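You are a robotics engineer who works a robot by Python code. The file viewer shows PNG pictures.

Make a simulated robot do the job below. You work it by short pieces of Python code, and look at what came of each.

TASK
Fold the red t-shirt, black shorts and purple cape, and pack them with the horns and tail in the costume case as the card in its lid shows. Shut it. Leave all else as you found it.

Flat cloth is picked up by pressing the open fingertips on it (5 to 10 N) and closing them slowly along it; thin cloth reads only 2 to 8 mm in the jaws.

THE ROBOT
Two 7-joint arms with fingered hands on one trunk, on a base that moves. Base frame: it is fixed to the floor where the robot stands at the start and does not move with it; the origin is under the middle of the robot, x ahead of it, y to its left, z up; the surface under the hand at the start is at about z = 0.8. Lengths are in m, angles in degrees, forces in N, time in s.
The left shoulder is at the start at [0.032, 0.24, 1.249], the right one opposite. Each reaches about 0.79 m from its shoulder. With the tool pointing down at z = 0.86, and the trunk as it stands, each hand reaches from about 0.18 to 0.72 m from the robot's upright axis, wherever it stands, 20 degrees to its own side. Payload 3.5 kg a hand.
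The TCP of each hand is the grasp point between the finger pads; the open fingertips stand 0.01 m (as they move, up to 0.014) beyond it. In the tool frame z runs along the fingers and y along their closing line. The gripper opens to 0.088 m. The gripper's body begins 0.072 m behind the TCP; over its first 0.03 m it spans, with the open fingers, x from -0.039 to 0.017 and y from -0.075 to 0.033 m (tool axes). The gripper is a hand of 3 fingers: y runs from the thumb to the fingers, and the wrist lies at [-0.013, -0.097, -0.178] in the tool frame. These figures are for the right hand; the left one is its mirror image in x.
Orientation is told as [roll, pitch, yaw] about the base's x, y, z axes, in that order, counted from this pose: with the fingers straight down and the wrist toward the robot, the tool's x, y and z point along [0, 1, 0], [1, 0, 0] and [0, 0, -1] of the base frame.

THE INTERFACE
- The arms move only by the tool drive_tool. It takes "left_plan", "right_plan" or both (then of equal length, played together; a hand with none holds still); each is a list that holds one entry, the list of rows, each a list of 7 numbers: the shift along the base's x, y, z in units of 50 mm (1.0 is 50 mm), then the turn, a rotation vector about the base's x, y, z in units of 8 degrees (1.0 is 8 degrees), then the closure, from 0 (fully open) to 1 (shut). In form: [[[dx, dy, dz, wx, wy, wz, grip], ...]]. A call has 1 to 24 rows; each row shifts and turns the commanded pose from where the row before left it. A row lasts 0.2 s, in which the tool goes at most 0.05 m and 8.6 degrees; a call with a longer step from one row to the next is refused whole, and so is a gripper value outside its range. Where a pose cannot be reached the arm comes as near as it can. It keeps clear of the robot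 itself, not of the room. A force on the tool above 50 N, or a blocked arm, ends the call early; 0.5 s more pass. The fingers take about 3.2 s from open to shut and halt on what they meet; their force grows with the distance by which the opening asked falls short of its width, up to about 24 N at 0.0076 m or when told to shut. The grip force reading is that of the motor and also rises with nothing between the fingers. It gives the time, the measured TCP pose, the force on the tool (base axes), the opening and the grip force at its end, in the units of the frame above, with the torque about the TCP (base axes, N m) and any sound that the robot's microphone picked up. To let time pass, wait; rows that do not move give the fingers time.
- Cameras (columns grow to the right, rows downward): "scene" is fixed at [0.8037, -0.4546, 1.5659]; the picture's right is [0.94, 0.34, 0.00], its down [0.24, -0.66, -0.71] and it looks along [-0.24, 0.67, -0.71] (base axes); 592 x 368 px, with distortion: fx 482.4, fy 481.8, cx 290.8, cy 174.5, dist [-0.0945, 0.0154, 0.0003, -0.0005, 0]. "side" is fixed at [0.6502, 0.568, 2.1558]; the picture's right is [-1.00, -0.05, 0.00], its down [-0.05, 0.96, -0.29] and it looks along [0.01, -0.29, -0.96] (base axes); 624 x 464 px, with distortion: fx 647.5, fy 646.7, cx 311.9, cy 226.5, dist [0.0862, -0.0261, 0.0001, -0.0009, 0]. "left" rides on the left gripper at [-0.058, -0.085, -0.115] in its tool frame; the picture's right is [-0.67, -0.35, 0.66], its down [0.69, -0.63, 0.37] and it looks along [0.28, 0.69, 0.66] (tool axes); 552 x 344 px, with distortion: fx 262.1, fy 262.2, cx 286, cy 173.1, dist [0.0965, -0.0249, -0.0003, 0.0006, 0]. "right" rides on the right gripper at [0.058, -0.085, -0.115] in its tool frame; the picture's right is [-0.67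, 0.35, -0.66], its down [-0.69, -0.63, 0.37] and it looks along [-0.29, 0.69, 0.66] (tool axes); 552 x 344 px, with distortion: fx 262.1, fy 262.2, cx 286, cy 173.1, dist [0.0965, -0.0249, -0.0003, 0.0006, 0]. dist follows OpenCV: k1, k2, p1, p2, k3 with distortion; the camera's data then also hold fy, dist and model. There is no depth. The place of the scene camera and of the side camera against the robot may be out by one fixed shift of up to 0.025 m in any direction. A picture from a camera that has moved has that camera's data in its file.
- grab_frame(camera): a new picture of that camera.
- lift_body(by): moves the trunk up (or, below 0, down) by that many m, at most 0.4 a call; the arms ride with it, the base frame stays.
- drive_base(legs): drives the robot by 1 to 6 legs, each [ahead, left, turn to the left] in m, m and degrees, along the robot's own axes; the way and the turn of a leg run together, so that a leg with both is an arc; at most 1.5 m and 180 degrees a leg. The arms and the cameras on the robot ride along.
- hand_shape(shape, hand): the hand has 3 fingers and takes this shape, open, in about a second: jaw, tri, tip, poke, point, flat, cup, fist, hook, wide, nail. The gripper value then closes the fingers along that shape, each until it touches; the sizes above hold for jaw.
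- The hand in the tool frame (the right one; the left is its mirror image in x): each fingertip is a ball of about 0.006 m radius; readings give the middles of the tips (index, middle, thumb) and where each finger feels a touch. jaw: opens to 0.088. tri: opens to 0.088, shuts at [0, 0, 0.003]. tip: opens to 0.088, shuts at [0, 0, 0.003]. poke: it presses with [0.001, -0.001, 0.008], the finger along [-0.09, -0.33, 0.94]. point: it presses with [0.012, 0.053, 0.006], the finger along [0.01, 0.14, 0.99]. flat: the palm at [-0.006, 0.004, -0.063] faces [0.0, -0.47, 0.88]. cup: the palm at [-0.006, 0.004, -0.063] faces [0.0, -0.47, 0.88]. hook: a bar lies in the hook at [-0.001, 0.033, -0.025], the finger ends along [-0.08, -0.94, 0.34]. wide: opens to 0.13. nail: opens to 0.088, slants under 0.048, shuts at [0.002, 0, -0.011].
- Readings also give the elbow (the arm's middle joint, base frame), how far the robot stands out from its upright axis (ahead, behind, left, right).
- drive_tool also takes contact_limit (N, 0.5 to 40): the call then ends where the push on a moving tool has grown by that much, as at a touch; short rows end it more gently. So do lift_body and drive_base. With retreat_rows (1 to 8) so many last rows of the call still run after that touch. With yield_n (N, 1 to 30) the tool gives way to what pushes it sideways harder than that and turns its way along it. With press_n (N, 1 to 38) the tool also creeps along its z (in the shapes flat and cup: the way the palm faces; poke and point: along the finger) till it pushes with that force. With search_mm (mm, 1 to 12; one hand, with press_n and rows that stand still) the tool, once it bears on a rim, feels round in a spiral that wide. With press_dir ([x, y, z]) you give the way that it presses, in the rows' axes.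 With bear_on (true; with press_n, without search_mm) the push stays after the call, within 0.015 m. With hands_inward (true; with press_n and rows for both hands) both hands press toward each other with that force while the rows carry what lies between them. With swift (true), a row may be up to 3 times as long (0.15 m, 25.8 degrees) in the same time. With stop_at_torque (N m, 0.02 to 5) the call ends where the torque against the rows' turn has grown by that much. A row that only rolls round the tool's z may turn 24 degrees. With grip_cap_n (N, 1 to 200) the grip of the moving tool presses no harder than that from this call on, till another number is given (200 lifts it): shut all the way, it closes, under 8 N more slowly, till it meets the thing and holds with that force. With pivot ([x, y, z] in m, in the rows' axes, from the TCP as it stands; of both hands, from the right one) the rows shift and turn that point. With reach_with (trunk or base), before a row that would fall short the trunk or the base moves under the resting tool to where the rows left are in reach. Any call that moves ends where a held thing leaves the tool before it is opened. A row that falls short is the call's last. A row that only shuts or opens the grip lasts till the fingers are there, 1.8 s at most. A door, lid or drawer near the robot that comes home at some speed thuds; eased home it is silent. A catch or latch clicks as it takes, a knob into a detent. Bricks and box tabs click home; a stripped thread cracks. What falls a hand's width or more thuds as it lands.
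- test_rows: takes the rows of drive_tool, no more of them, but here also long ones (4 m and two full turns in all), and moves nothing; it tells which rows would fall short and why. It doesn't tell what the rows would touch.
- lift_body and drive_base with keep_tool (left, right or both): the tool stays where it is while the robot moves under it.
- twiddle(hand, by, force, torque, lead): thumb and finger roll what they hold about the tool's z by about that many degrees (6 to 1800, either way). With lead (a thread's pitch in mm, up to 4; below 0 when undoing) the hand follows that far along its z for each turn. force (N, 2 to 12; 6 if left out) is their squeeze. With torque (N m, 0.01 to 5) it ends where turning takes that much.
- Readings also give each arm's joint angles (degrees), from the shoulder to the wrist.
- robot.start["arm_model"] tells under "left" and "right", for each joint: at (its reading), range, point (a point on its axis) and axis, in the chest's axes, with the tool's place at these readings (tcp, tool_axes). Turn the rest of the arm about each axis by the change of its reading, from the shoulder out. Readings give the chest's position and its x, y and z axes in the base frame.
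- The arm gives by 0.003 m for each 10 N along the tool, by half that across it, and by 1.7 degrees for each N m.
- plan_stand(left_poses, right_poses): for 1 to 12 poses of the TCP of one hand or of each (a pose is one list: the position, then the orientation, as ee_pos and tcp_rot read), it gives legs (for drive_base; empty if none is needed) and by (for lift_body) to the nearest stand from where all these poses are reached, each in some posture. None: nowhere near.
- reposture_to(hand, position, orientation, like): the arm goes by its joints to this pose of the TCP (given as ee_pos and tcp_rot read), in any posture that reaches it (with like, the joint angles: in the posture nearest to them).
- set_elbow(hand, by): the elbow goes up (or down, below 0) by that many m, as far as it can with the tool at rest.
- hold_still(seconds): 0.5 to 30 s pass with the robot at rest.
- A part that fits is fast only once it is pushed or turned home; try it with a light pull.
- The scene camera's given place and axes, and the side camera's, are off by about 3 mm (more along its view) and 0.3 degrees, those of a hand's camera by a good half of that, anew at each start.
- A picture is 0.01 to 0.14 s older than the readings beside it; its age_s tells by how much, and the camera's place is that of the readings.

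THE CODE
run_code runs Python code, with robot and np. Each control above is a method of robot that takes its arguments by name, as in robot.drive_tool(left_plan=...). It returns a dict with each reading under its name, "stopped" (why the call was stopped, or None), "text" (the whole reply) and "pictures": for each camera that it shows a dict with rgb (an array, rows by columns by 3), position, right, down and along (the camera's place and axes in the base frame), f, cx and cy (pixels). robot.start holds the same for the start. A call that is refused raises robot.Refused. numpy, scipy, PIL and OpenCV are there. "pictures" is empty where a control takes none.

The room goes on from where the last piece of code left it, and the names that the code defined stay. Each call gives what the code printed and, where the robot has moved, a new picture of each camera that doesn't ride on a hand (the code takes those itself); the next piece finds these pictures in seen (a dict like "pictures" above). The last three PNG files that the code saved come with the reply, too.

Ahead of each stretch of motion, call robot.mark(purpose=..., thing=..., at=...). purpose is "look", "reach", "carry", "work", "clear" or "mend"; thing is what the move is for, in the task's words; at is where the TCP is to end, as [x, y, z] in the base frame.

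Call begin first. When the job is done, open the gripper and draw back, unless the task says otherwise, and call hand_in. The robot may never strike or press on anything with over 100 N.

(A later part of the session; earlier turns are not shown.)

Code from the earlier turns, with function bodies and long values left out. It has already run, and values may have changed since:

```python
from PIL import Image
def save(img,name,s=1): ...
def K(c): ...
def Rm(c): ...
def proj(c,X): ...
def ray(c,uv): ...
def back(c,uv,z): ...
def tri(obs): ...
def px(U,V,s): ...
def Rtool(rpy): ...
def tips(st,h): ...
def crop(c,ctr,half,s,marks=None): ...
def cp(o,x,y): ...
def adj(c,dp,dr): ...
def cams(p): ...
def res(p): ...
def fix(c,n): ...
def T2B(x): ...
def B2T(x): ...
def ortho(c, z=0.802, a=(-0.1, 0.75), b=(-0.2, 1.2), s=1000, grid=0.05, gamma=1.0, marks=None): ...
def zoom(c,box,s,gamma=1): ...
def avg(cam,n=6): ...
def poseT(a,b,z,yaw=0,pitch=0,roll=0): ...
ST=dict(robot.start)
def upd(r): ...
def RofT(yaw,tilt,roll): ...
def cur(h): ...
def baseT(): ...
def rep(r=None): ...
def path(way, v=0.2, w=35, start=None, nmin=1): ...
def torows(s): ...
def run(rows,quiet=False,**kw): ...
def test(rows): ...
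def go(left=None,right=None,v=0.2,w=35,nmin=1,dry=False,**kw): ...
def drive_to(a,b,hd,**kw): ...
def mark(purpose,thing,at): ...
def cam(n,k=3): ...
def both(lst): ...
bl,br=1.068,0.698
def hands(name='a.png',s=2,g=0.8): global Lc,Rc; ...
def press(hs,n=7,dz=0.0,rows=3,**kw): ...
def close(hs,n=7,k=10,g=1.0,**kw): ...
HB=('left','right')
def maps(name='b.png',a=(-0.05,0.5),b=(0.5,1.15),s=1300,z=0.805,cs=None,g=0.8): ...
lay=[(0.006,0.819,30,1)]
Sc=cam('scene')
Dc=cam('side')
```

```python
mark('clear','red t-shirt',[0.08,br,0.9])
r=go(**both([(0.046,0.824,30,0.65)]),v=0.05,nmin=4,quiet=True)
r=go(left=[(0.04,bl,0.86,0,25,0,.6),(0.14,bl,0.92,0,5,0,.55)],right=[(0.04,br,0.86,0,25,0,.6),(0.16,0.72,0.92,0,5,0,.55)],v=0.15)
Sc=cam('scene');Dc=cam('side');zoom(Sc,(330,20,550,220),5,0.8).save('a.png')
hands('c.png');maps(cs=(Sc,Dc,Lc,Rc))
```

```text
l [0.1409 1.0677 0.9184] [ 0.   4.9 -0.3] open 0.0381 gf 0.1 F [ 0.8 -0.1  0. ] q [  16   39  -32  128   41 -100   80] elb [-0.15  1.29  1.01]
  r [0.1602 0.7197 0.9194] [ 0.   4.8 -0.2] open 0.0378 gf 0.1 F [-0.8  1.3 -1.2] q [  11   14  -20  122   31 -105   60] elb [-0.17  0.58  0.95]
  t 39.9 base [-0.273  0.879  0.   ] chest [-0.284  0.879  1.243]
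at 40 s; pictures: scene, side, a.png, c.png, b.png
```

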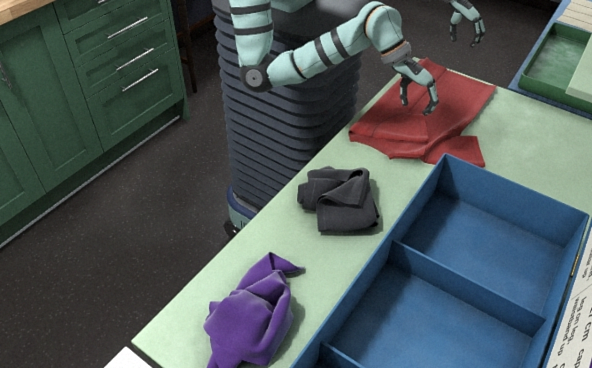

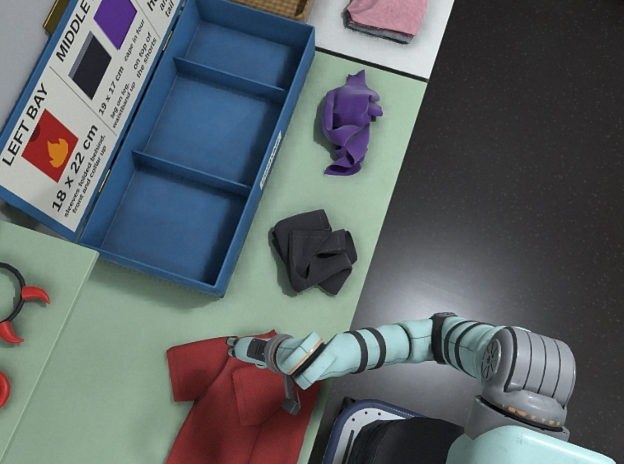

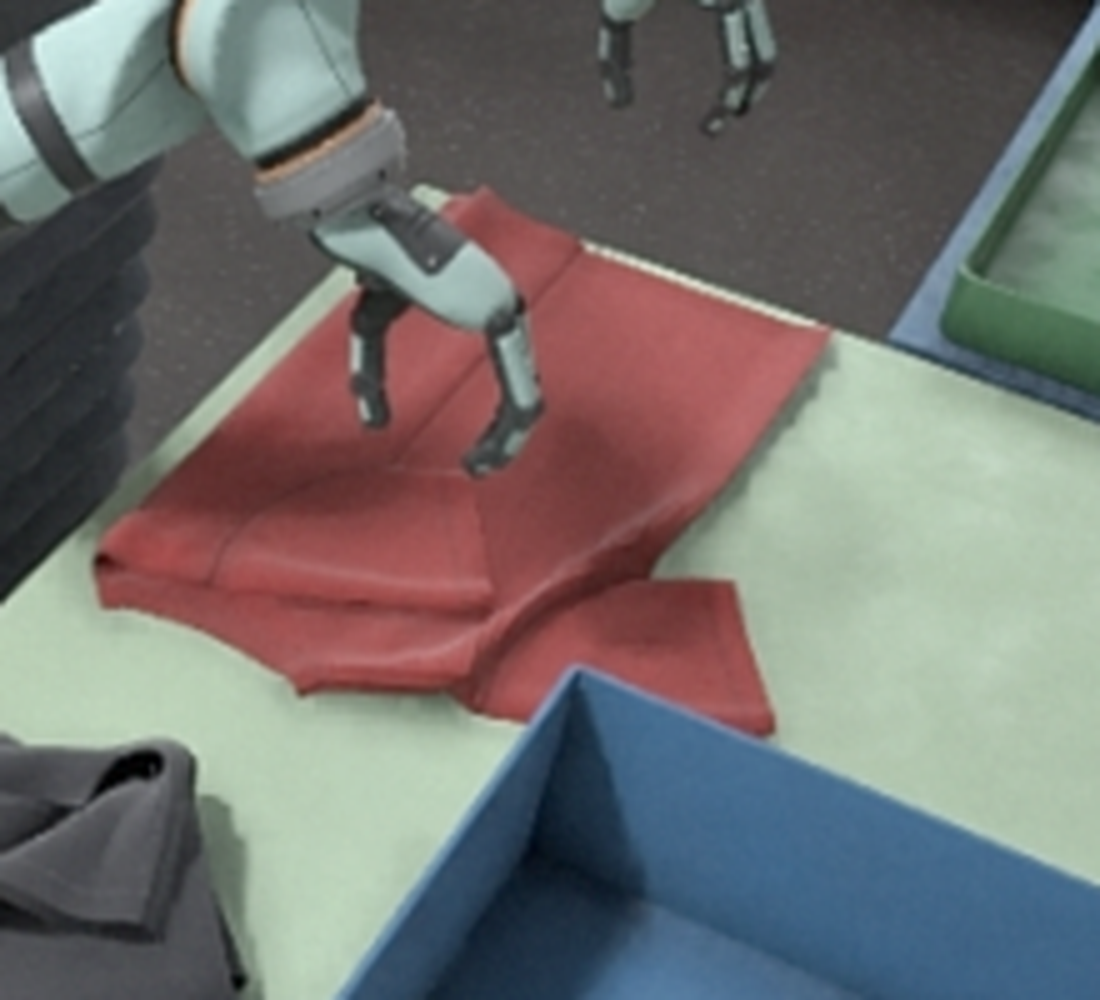

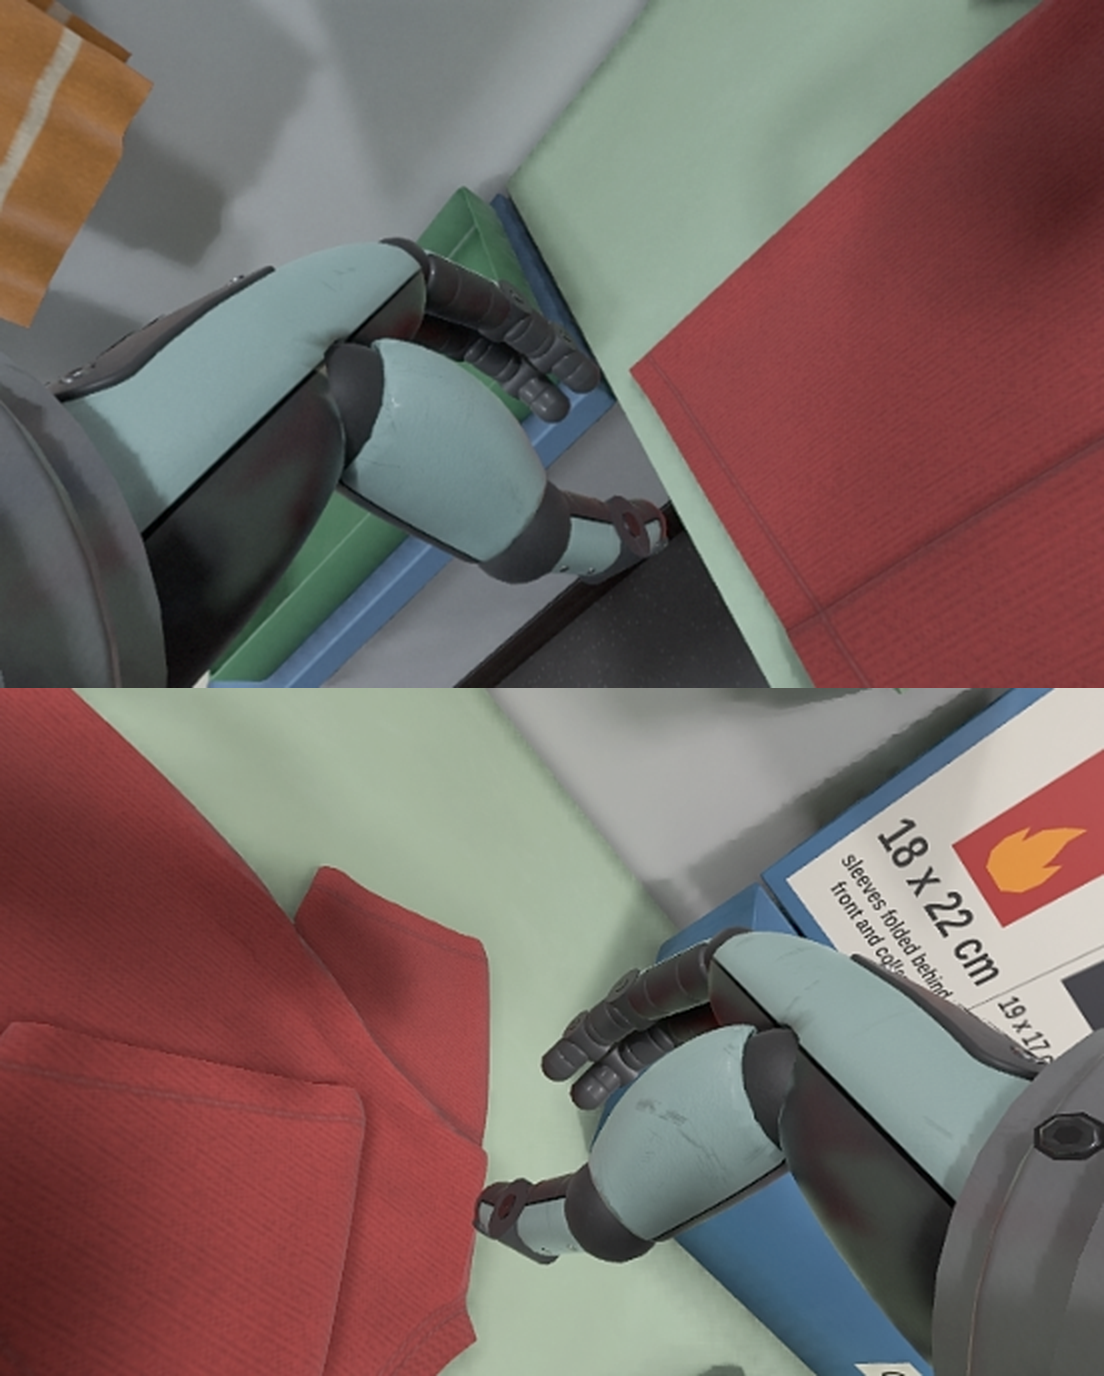

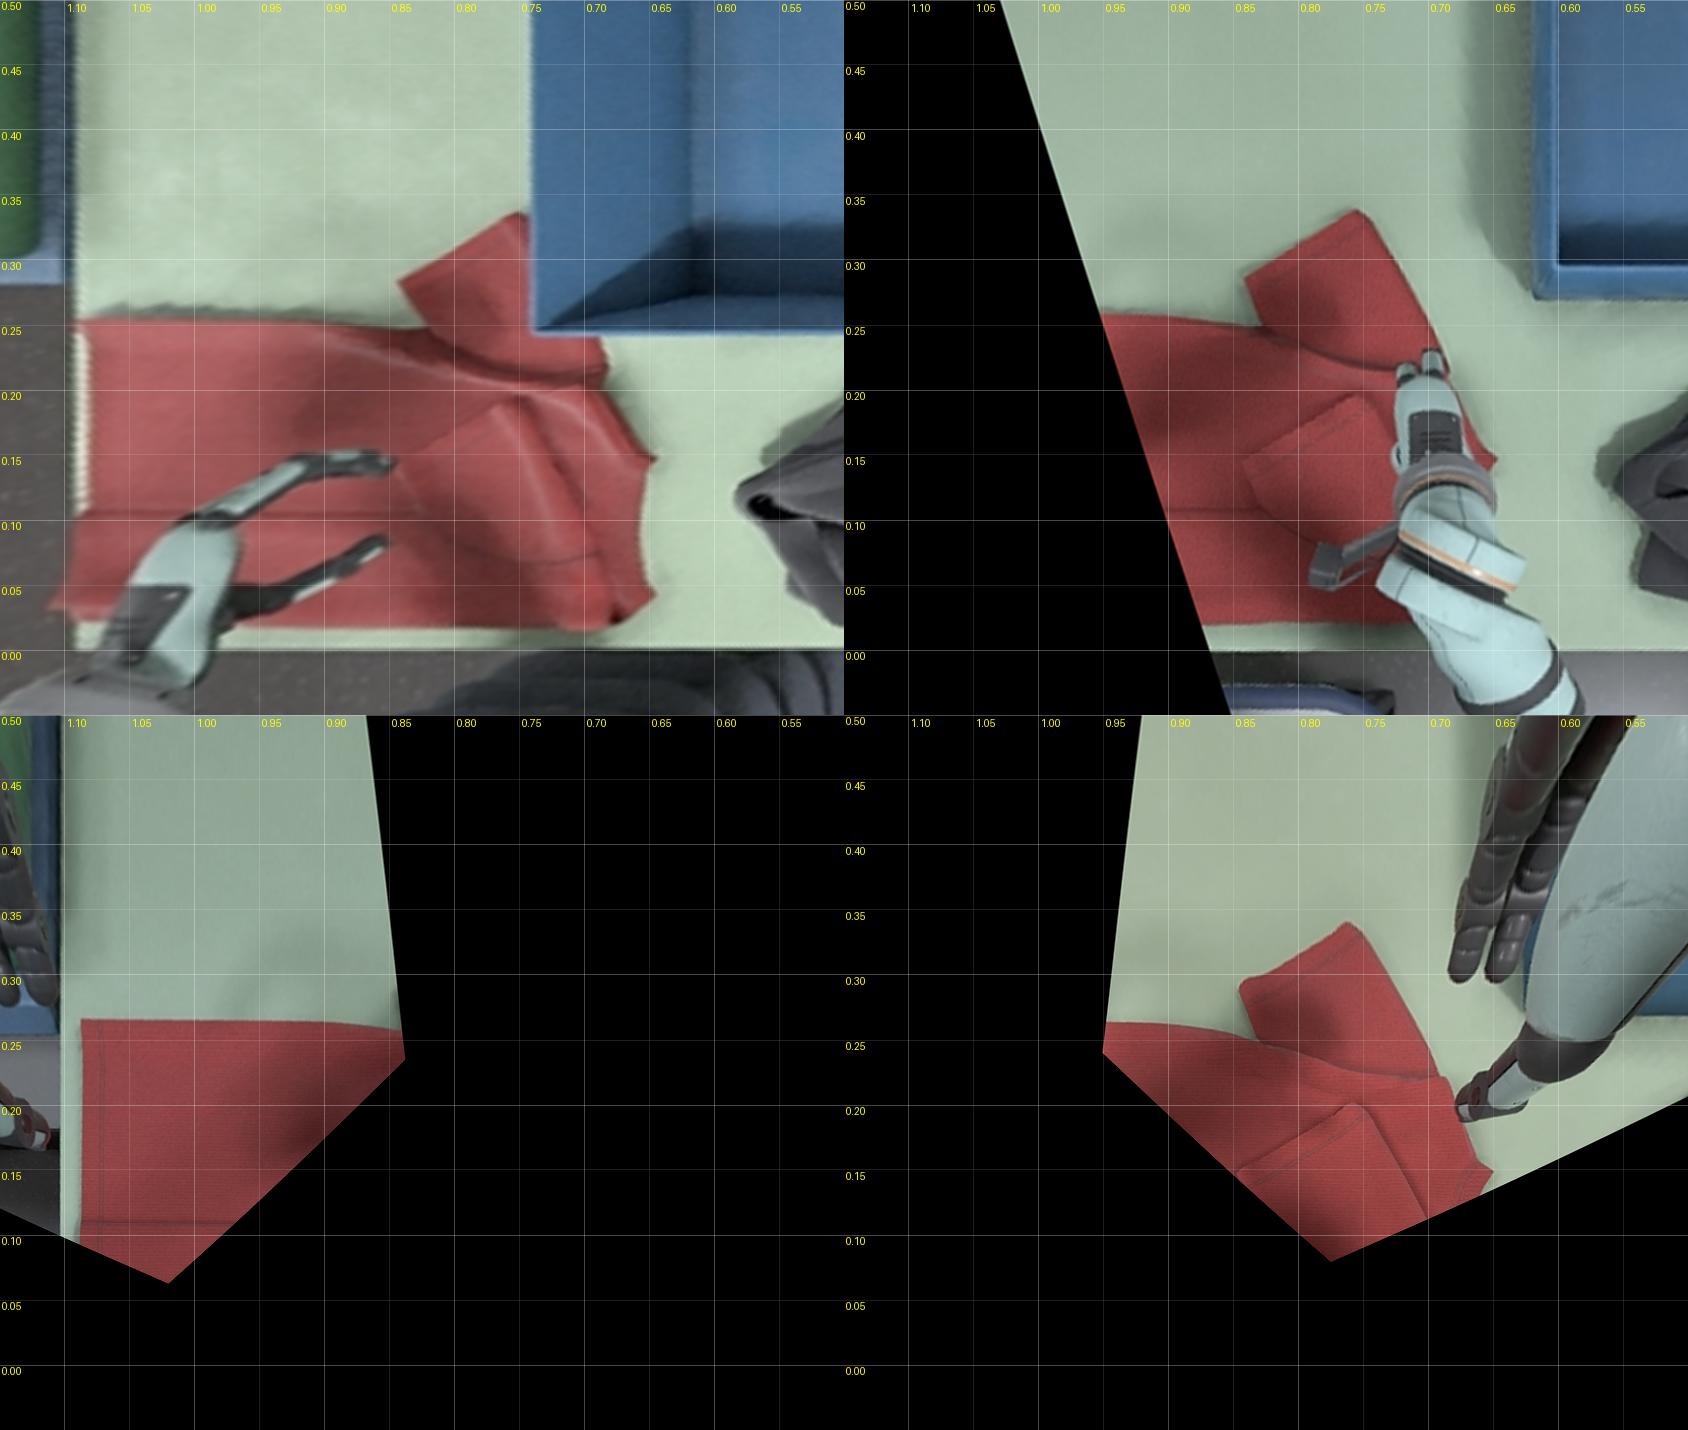

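```python
mark('reach','red t-shirt',[0.305,0.77,0.811])
r=go(left=[(0.225,1.066,0.86,0,0,0,.68),(0.236,1.066,0.822,0,0,0,.7)],right=[(0.29,0.765,0.86,0,0,0,.68),(0.305,0.77,0.822,0,0,0,.7)],v=0.16,quiet=True)
r=press(HB,6,0.006,quiet=True)
r=close(HB,6,6)
Sc=cam('scene');Dc=cam('side');zoom(Sc,(330,20,550,220),5,0.8).save('a.png')
hands('c.png');maps(cs=(Sc,Dc))
```

```text
l [0.2351 1.0658 0.8102] [ 0.1 -0.   0.3] open 0.003 gf 23.8 F [-1.5  0.2  6.7] q [ 27  31 -38  90  34 -74  66] elb [-0.09  1.25  1.01]
  r [0.3043 0.7714 0.8085] [-0.1 -0.1  0. ] open 0.0014 gf 24.4 F [2.2 1.3 5.6] q [ 38  12 -31  66  25 -70  58] elb [-0.04  0.62  1.01]
  t 47.5 base [-0.273  0.879  0.   ] chest [-0.284  0.879  1.243]
at 48 s; pictures: scene, side, a.png, c.png, b.png
```

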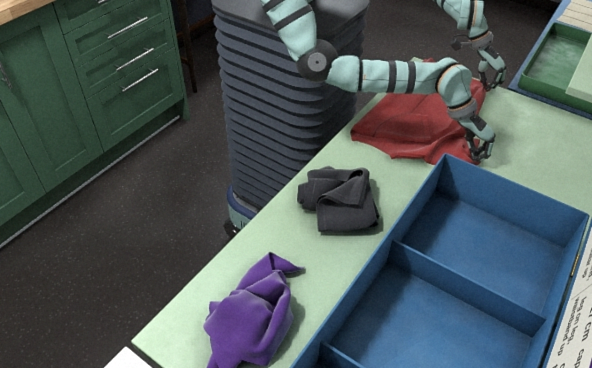

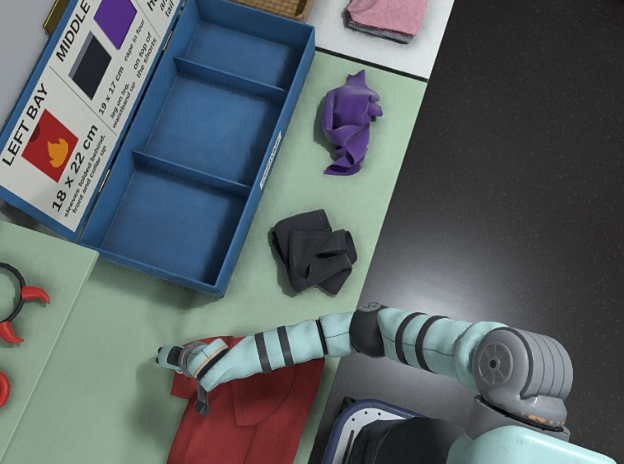

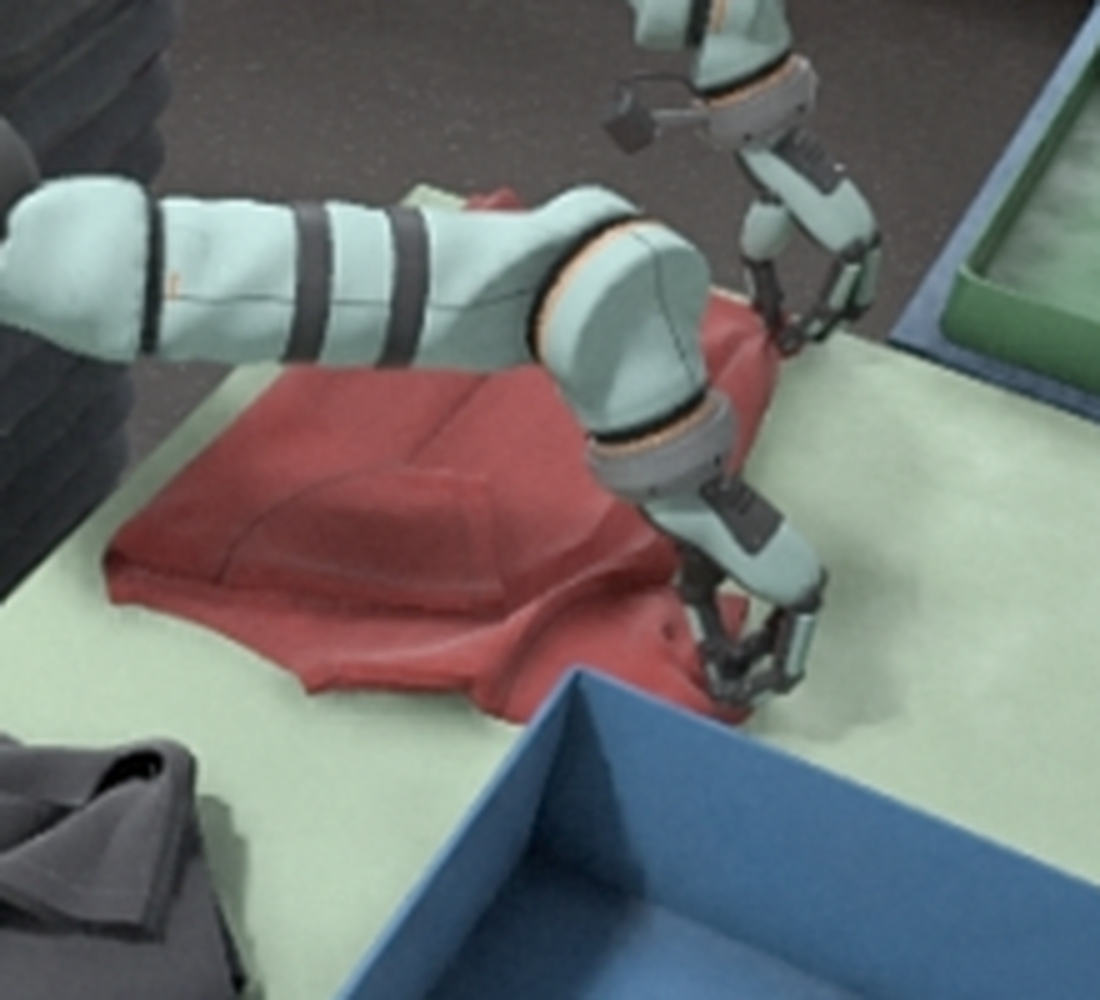

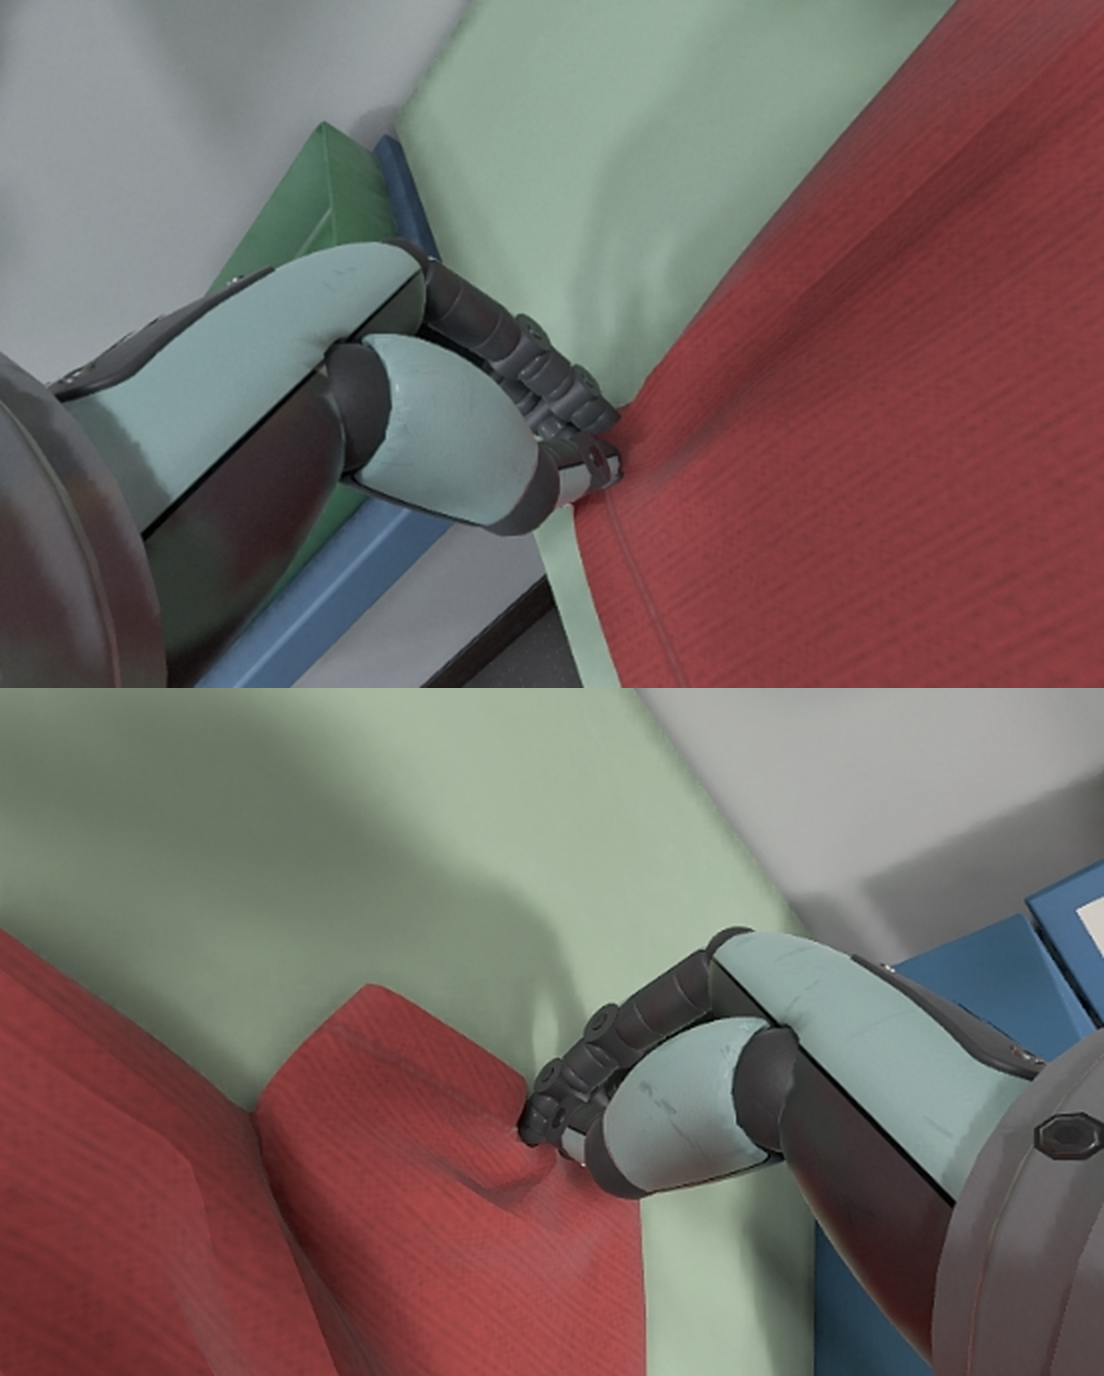

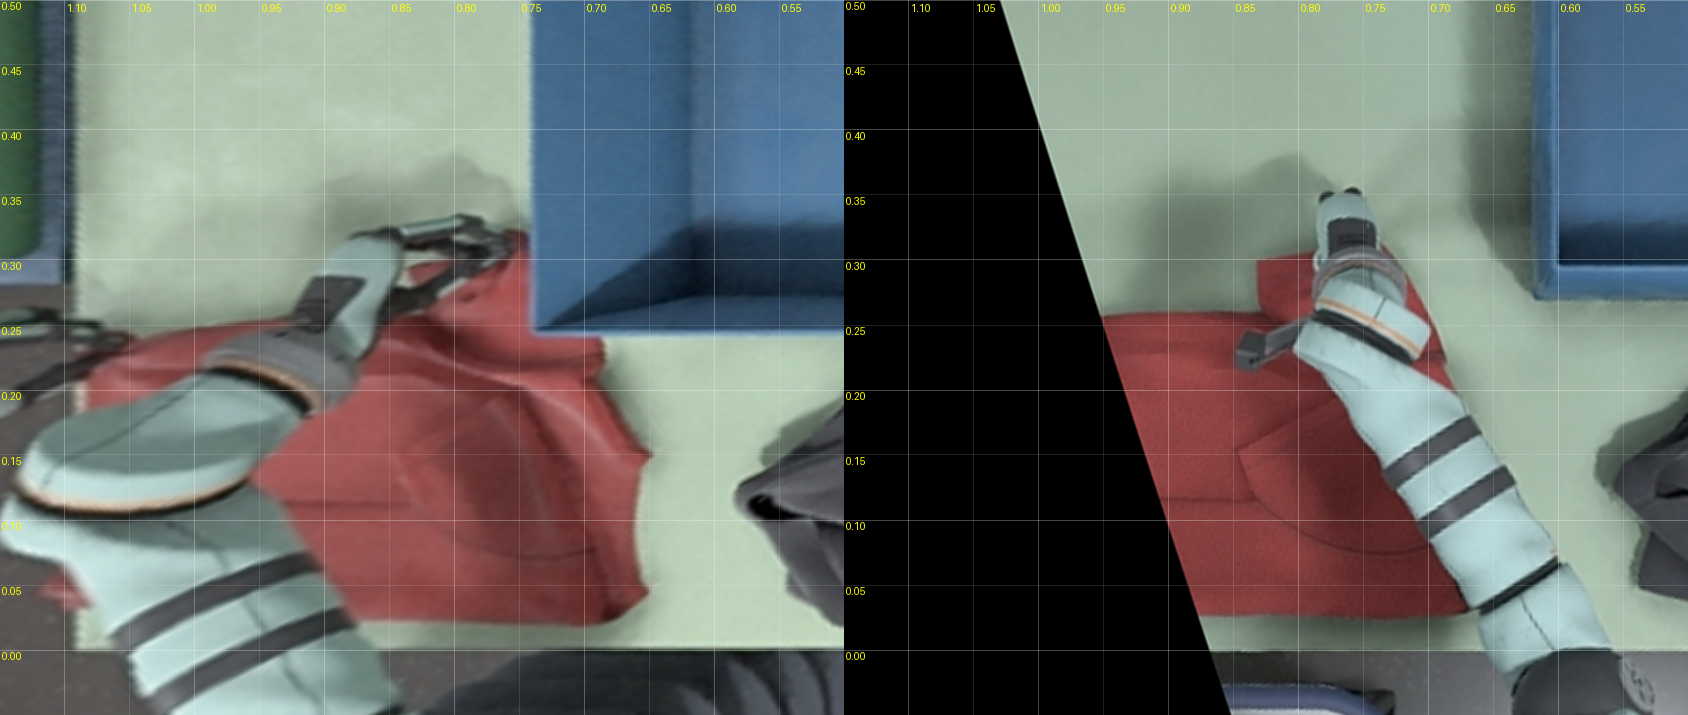

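```python
mark('work','red t-shirt',[0.09,0.77,0.835])
r=go(left=[(0.228,1.066,0.85,0,8,0,1)],right=[(0.288,0.77,0.87,0,8,0,1)],v=0.08)
Sc=cam('scene');Dc=cam('side');zoom(Sc,(330,20,550,220),5,0.8).save('a.png')
hands('c.png')
```

```text
STOPPED: stopped in row 3 (right hand): the held thing left the tool; the commanded pose is now the measured one
  l [0.23   1.0661 0.8313] [ 0.   4.5 -0. ] open 0.0019 gf 24.0 F [-1.7 -0.7  1. ] q [ 24  32 -37  97  30 -75  69] elb [-0.11  1.26  1.01]
  r [0.2945 0.7695 0.8415] [0.  4.4 0. ] open 0.0014 gf 23.9 F [ 0.7  1.2 -0.3] q [ 34  14 -29  78  23 -76  61] elb [-0.06  0.6   1.  ]
  t 48.6 base [-0.273  0.879  0.   ] chest [-0.284  0.879  1.243]
at 49 s; pictures: scene, side, a.png, c.png
```

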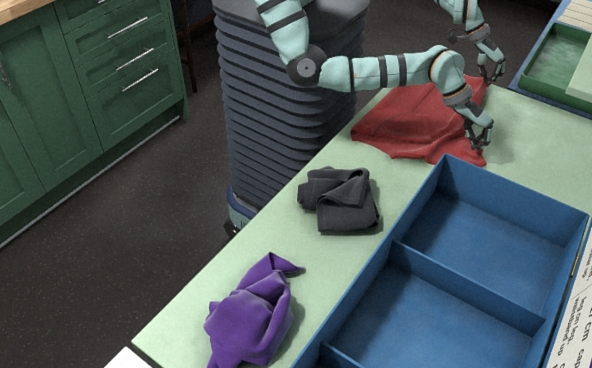

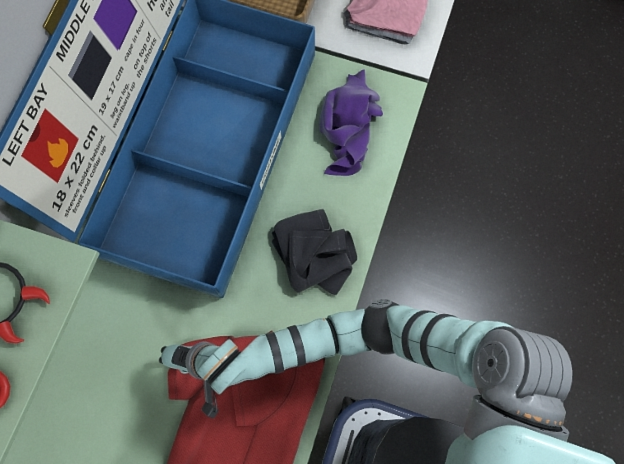

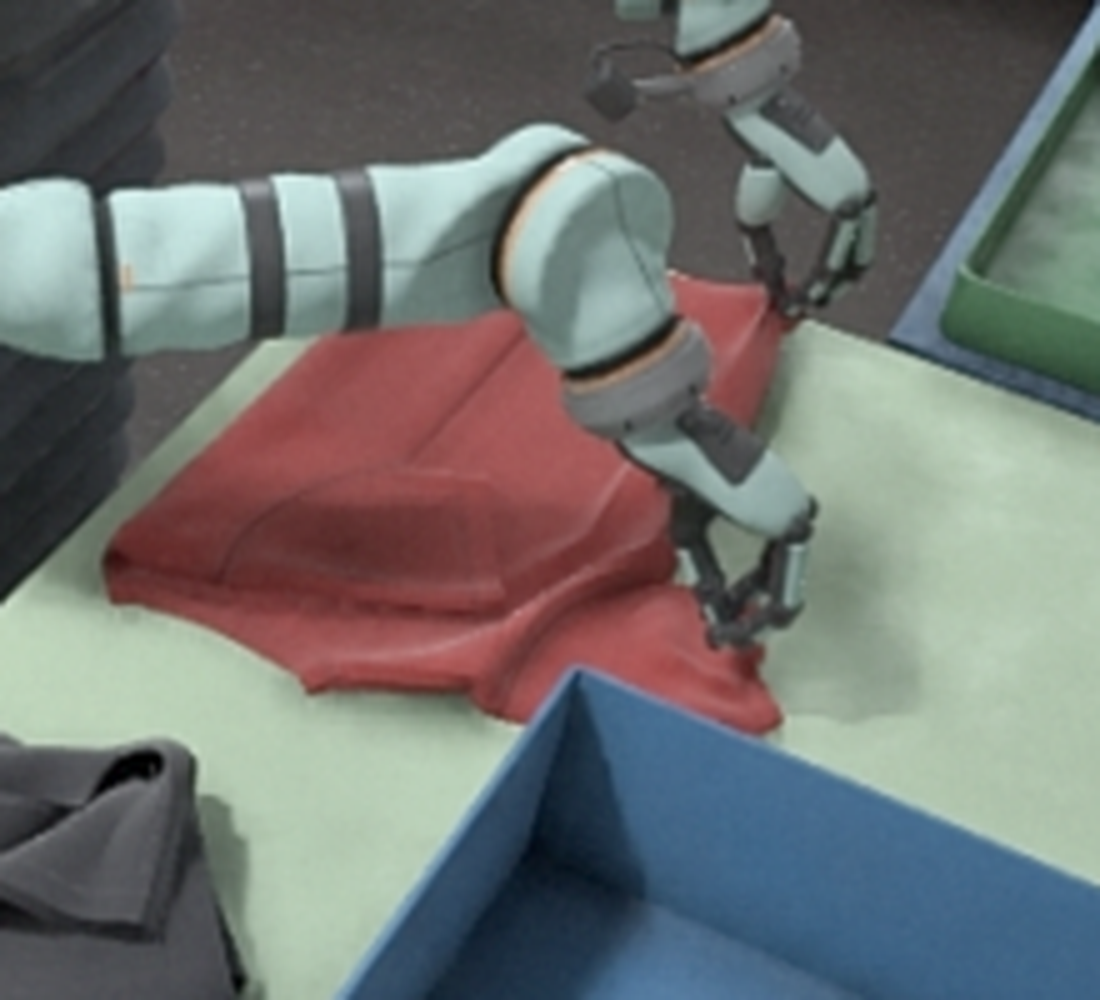

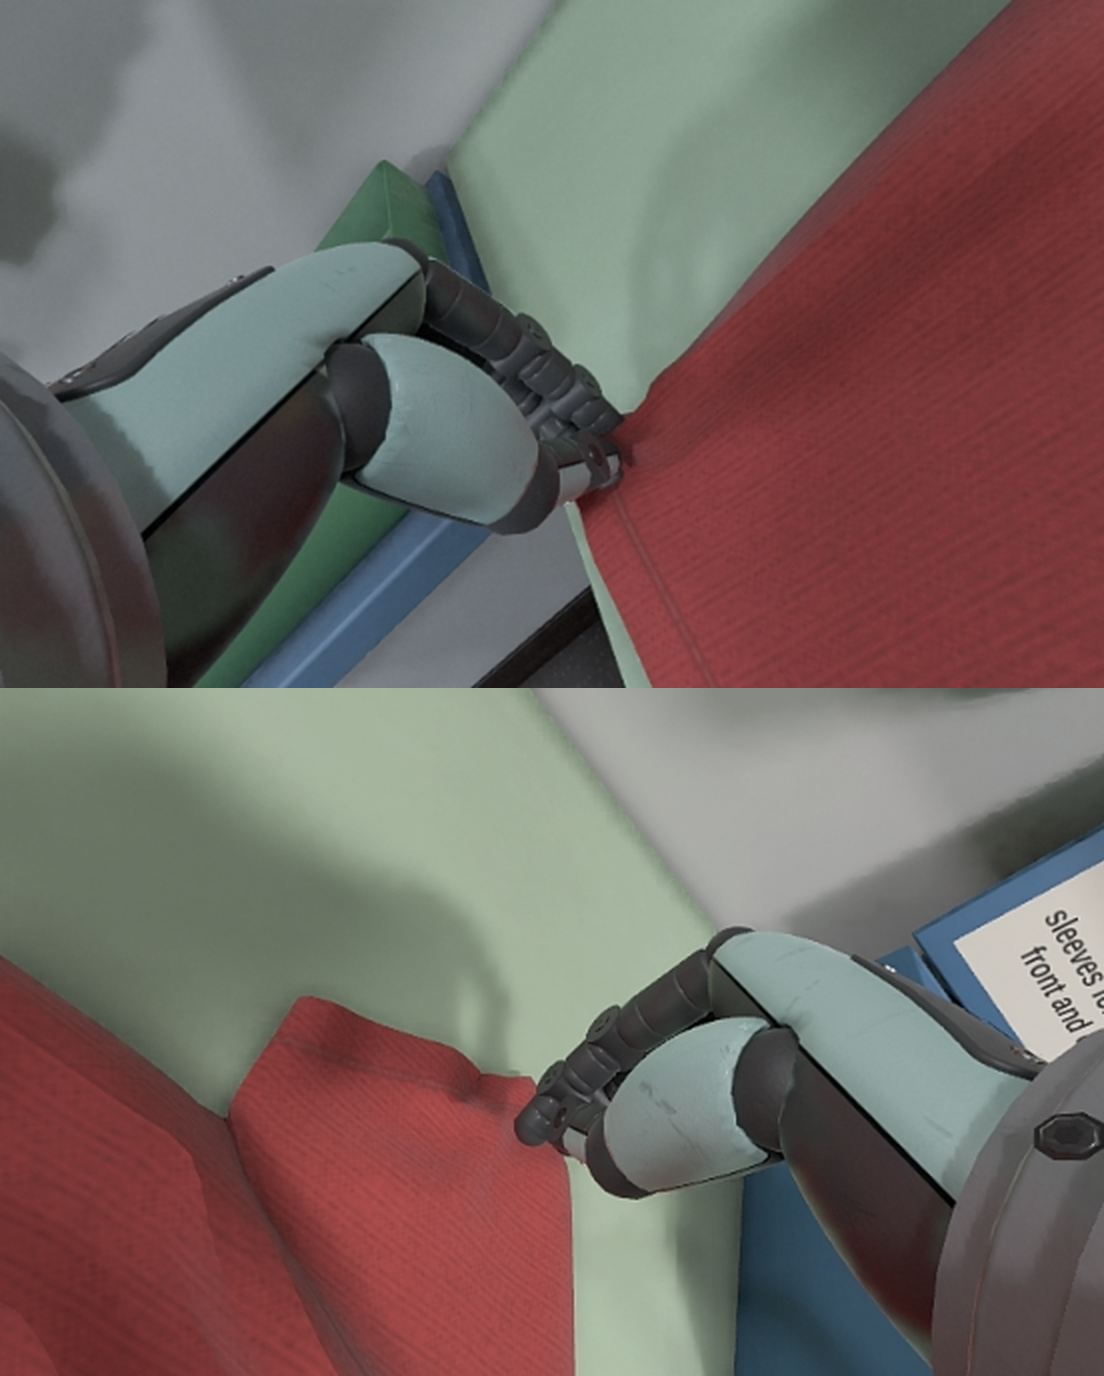

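```python
mark('mend','red t-shirt',[0.293,0.775,0.811])
r=go(right=[(0.293,0.775,0.835,0,0,0,.5),(0.293,0.775,0.822,0,0,0,.5)],v=0.04,nmin=6,quiet=True)
r=press(['right'],7,0.006,quiet=True)
r=close(['right'],7,10)
Sc=cam('scene');Dc=cam('side');zoom(Sc,(330,20,550,220),5,0.8).save('a.png')
hands('c.png');print(ST['right_fingertips'])
```

```text
l [0.2301 1.0667 0.831 ] [0.  4.4 0. ] open 0.0019 gf 23.9 F [0.6 1.1 0.9] q [ 24  32 -37  97  30 -75  68] elb [-0.11  1.26  1.01]
  r [0.2935 0.7772 0.8103] [0.  0.1 0.3] open 0.0062 gf 24.3 F [0.1 2.4 6.7] q [ 36  11 -30  70  24 -72  59] elb [-0.05  0.62  1.  ]
  t 55.4 base [-0.273  0.879  0.   ] chest [-0.284  0.88   1.243]
[[0.0072, 0.0075, 0.0016], [-0.0101, 0.0066, 0.0016], [-0.0008, -0.001, -0.0011]]
at 55 s; pictures: scene, side, a.png, c.png
```

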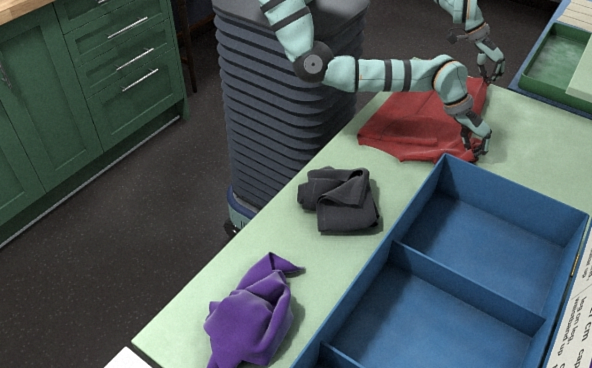

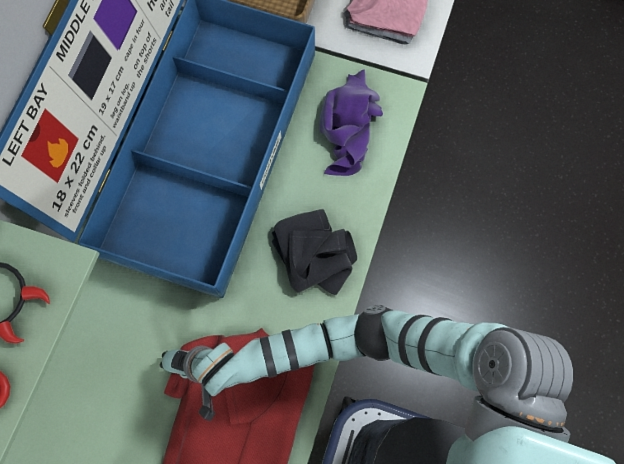

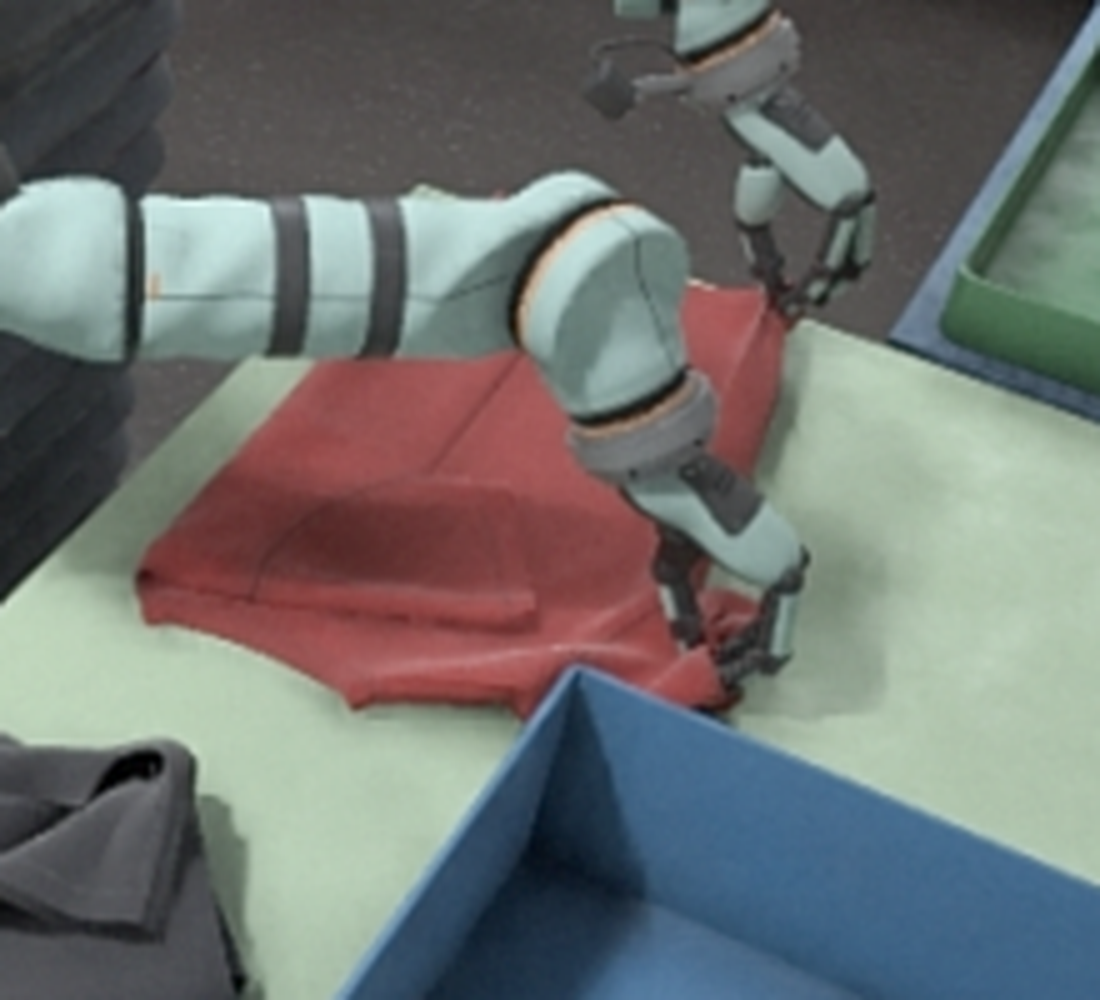

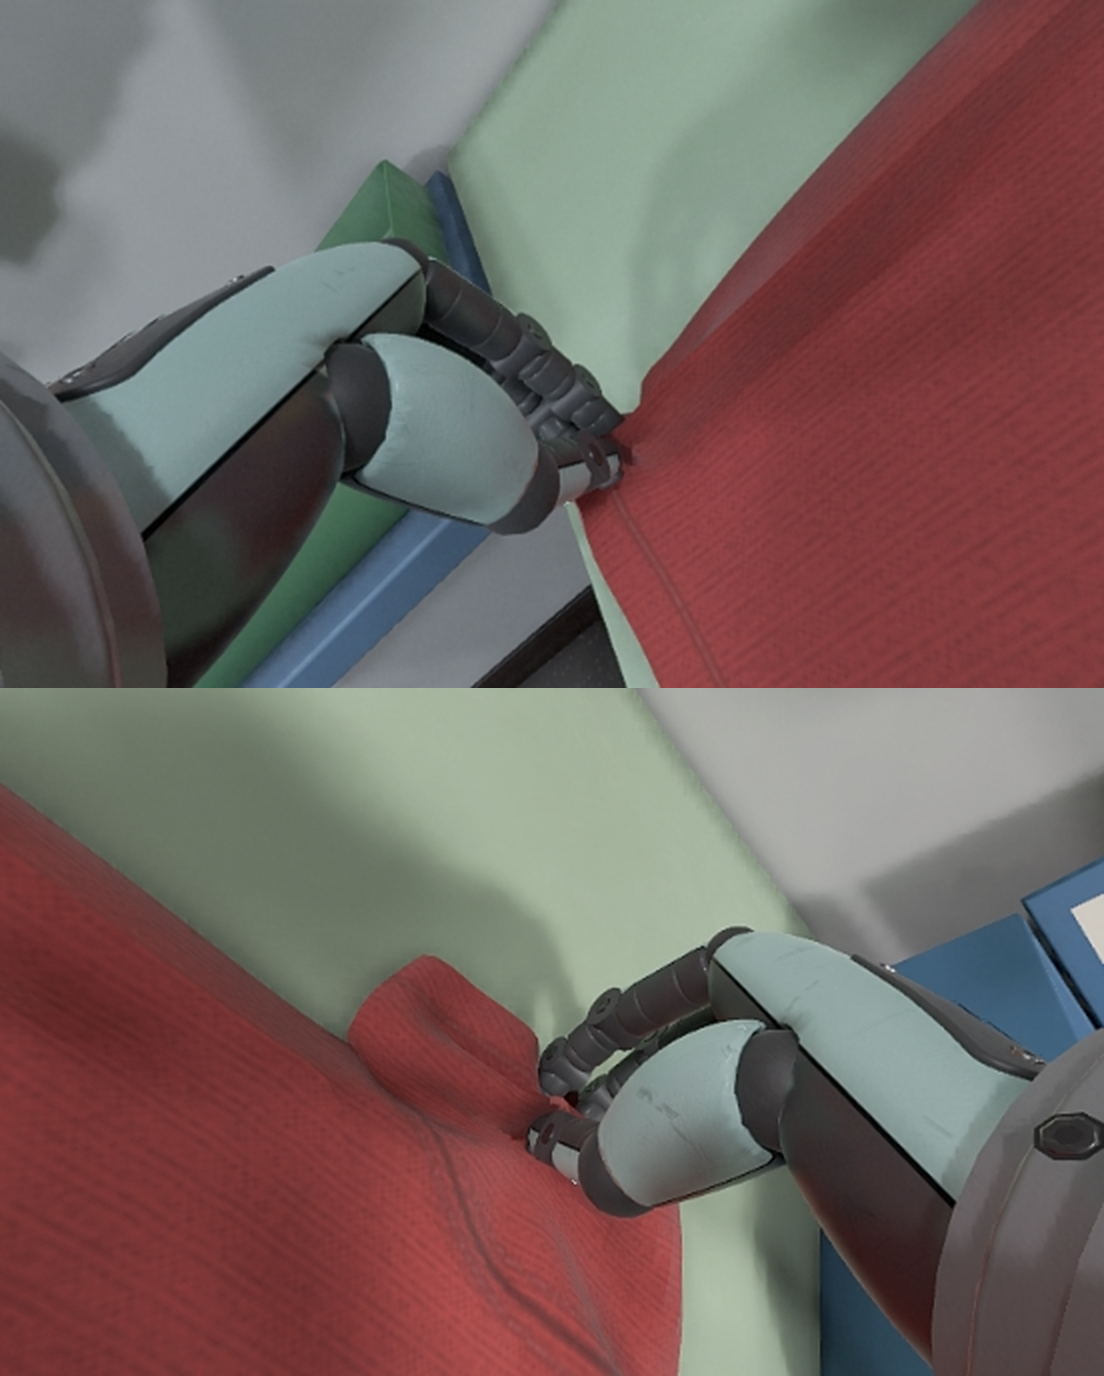

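```python
mark('work','red t-shirt',[0.13,0.775,0.835])
r=go(left=[(0.225,1.066,0.848,0,12,0,1),(0.2,1.066,0.86,0,28,0,1)],right=[(0.272,0.776,0.868,0,12,0,1),(0.195,0.776,0.895,0,28,0,1)],v=0.09)
Sc=cam('scene');Dc=cam('side');zoom(Sc,(330,20,550,220),5,0.8).save('a.png')
hands('c.png');maps()
```

```text
l [0.2004 1.065  0.8602] [ 0.  28.1 -0.1] open 0.0019 gf 24.3 F [ 1.2 -0.8  1.2] q [  9  33 -37 110  -9 -59  79] elb [-0.19  1.27  0.98]
  r [0.1955 0.774  0.8915] [ 0.1 28.  -0.3] open 0.0014 gf 24.3 F [-0.8  1.   0.3] q [ 11  18 -38 112 -10 -71  73] elb [-0.18  0.56  0.96]
  t 57.7 base [-0.273  0.879  0.   ] chest [-0.284  0.879  1.243]
at 60 s; pictures: scene, side, a.png, c.png, b.png
```

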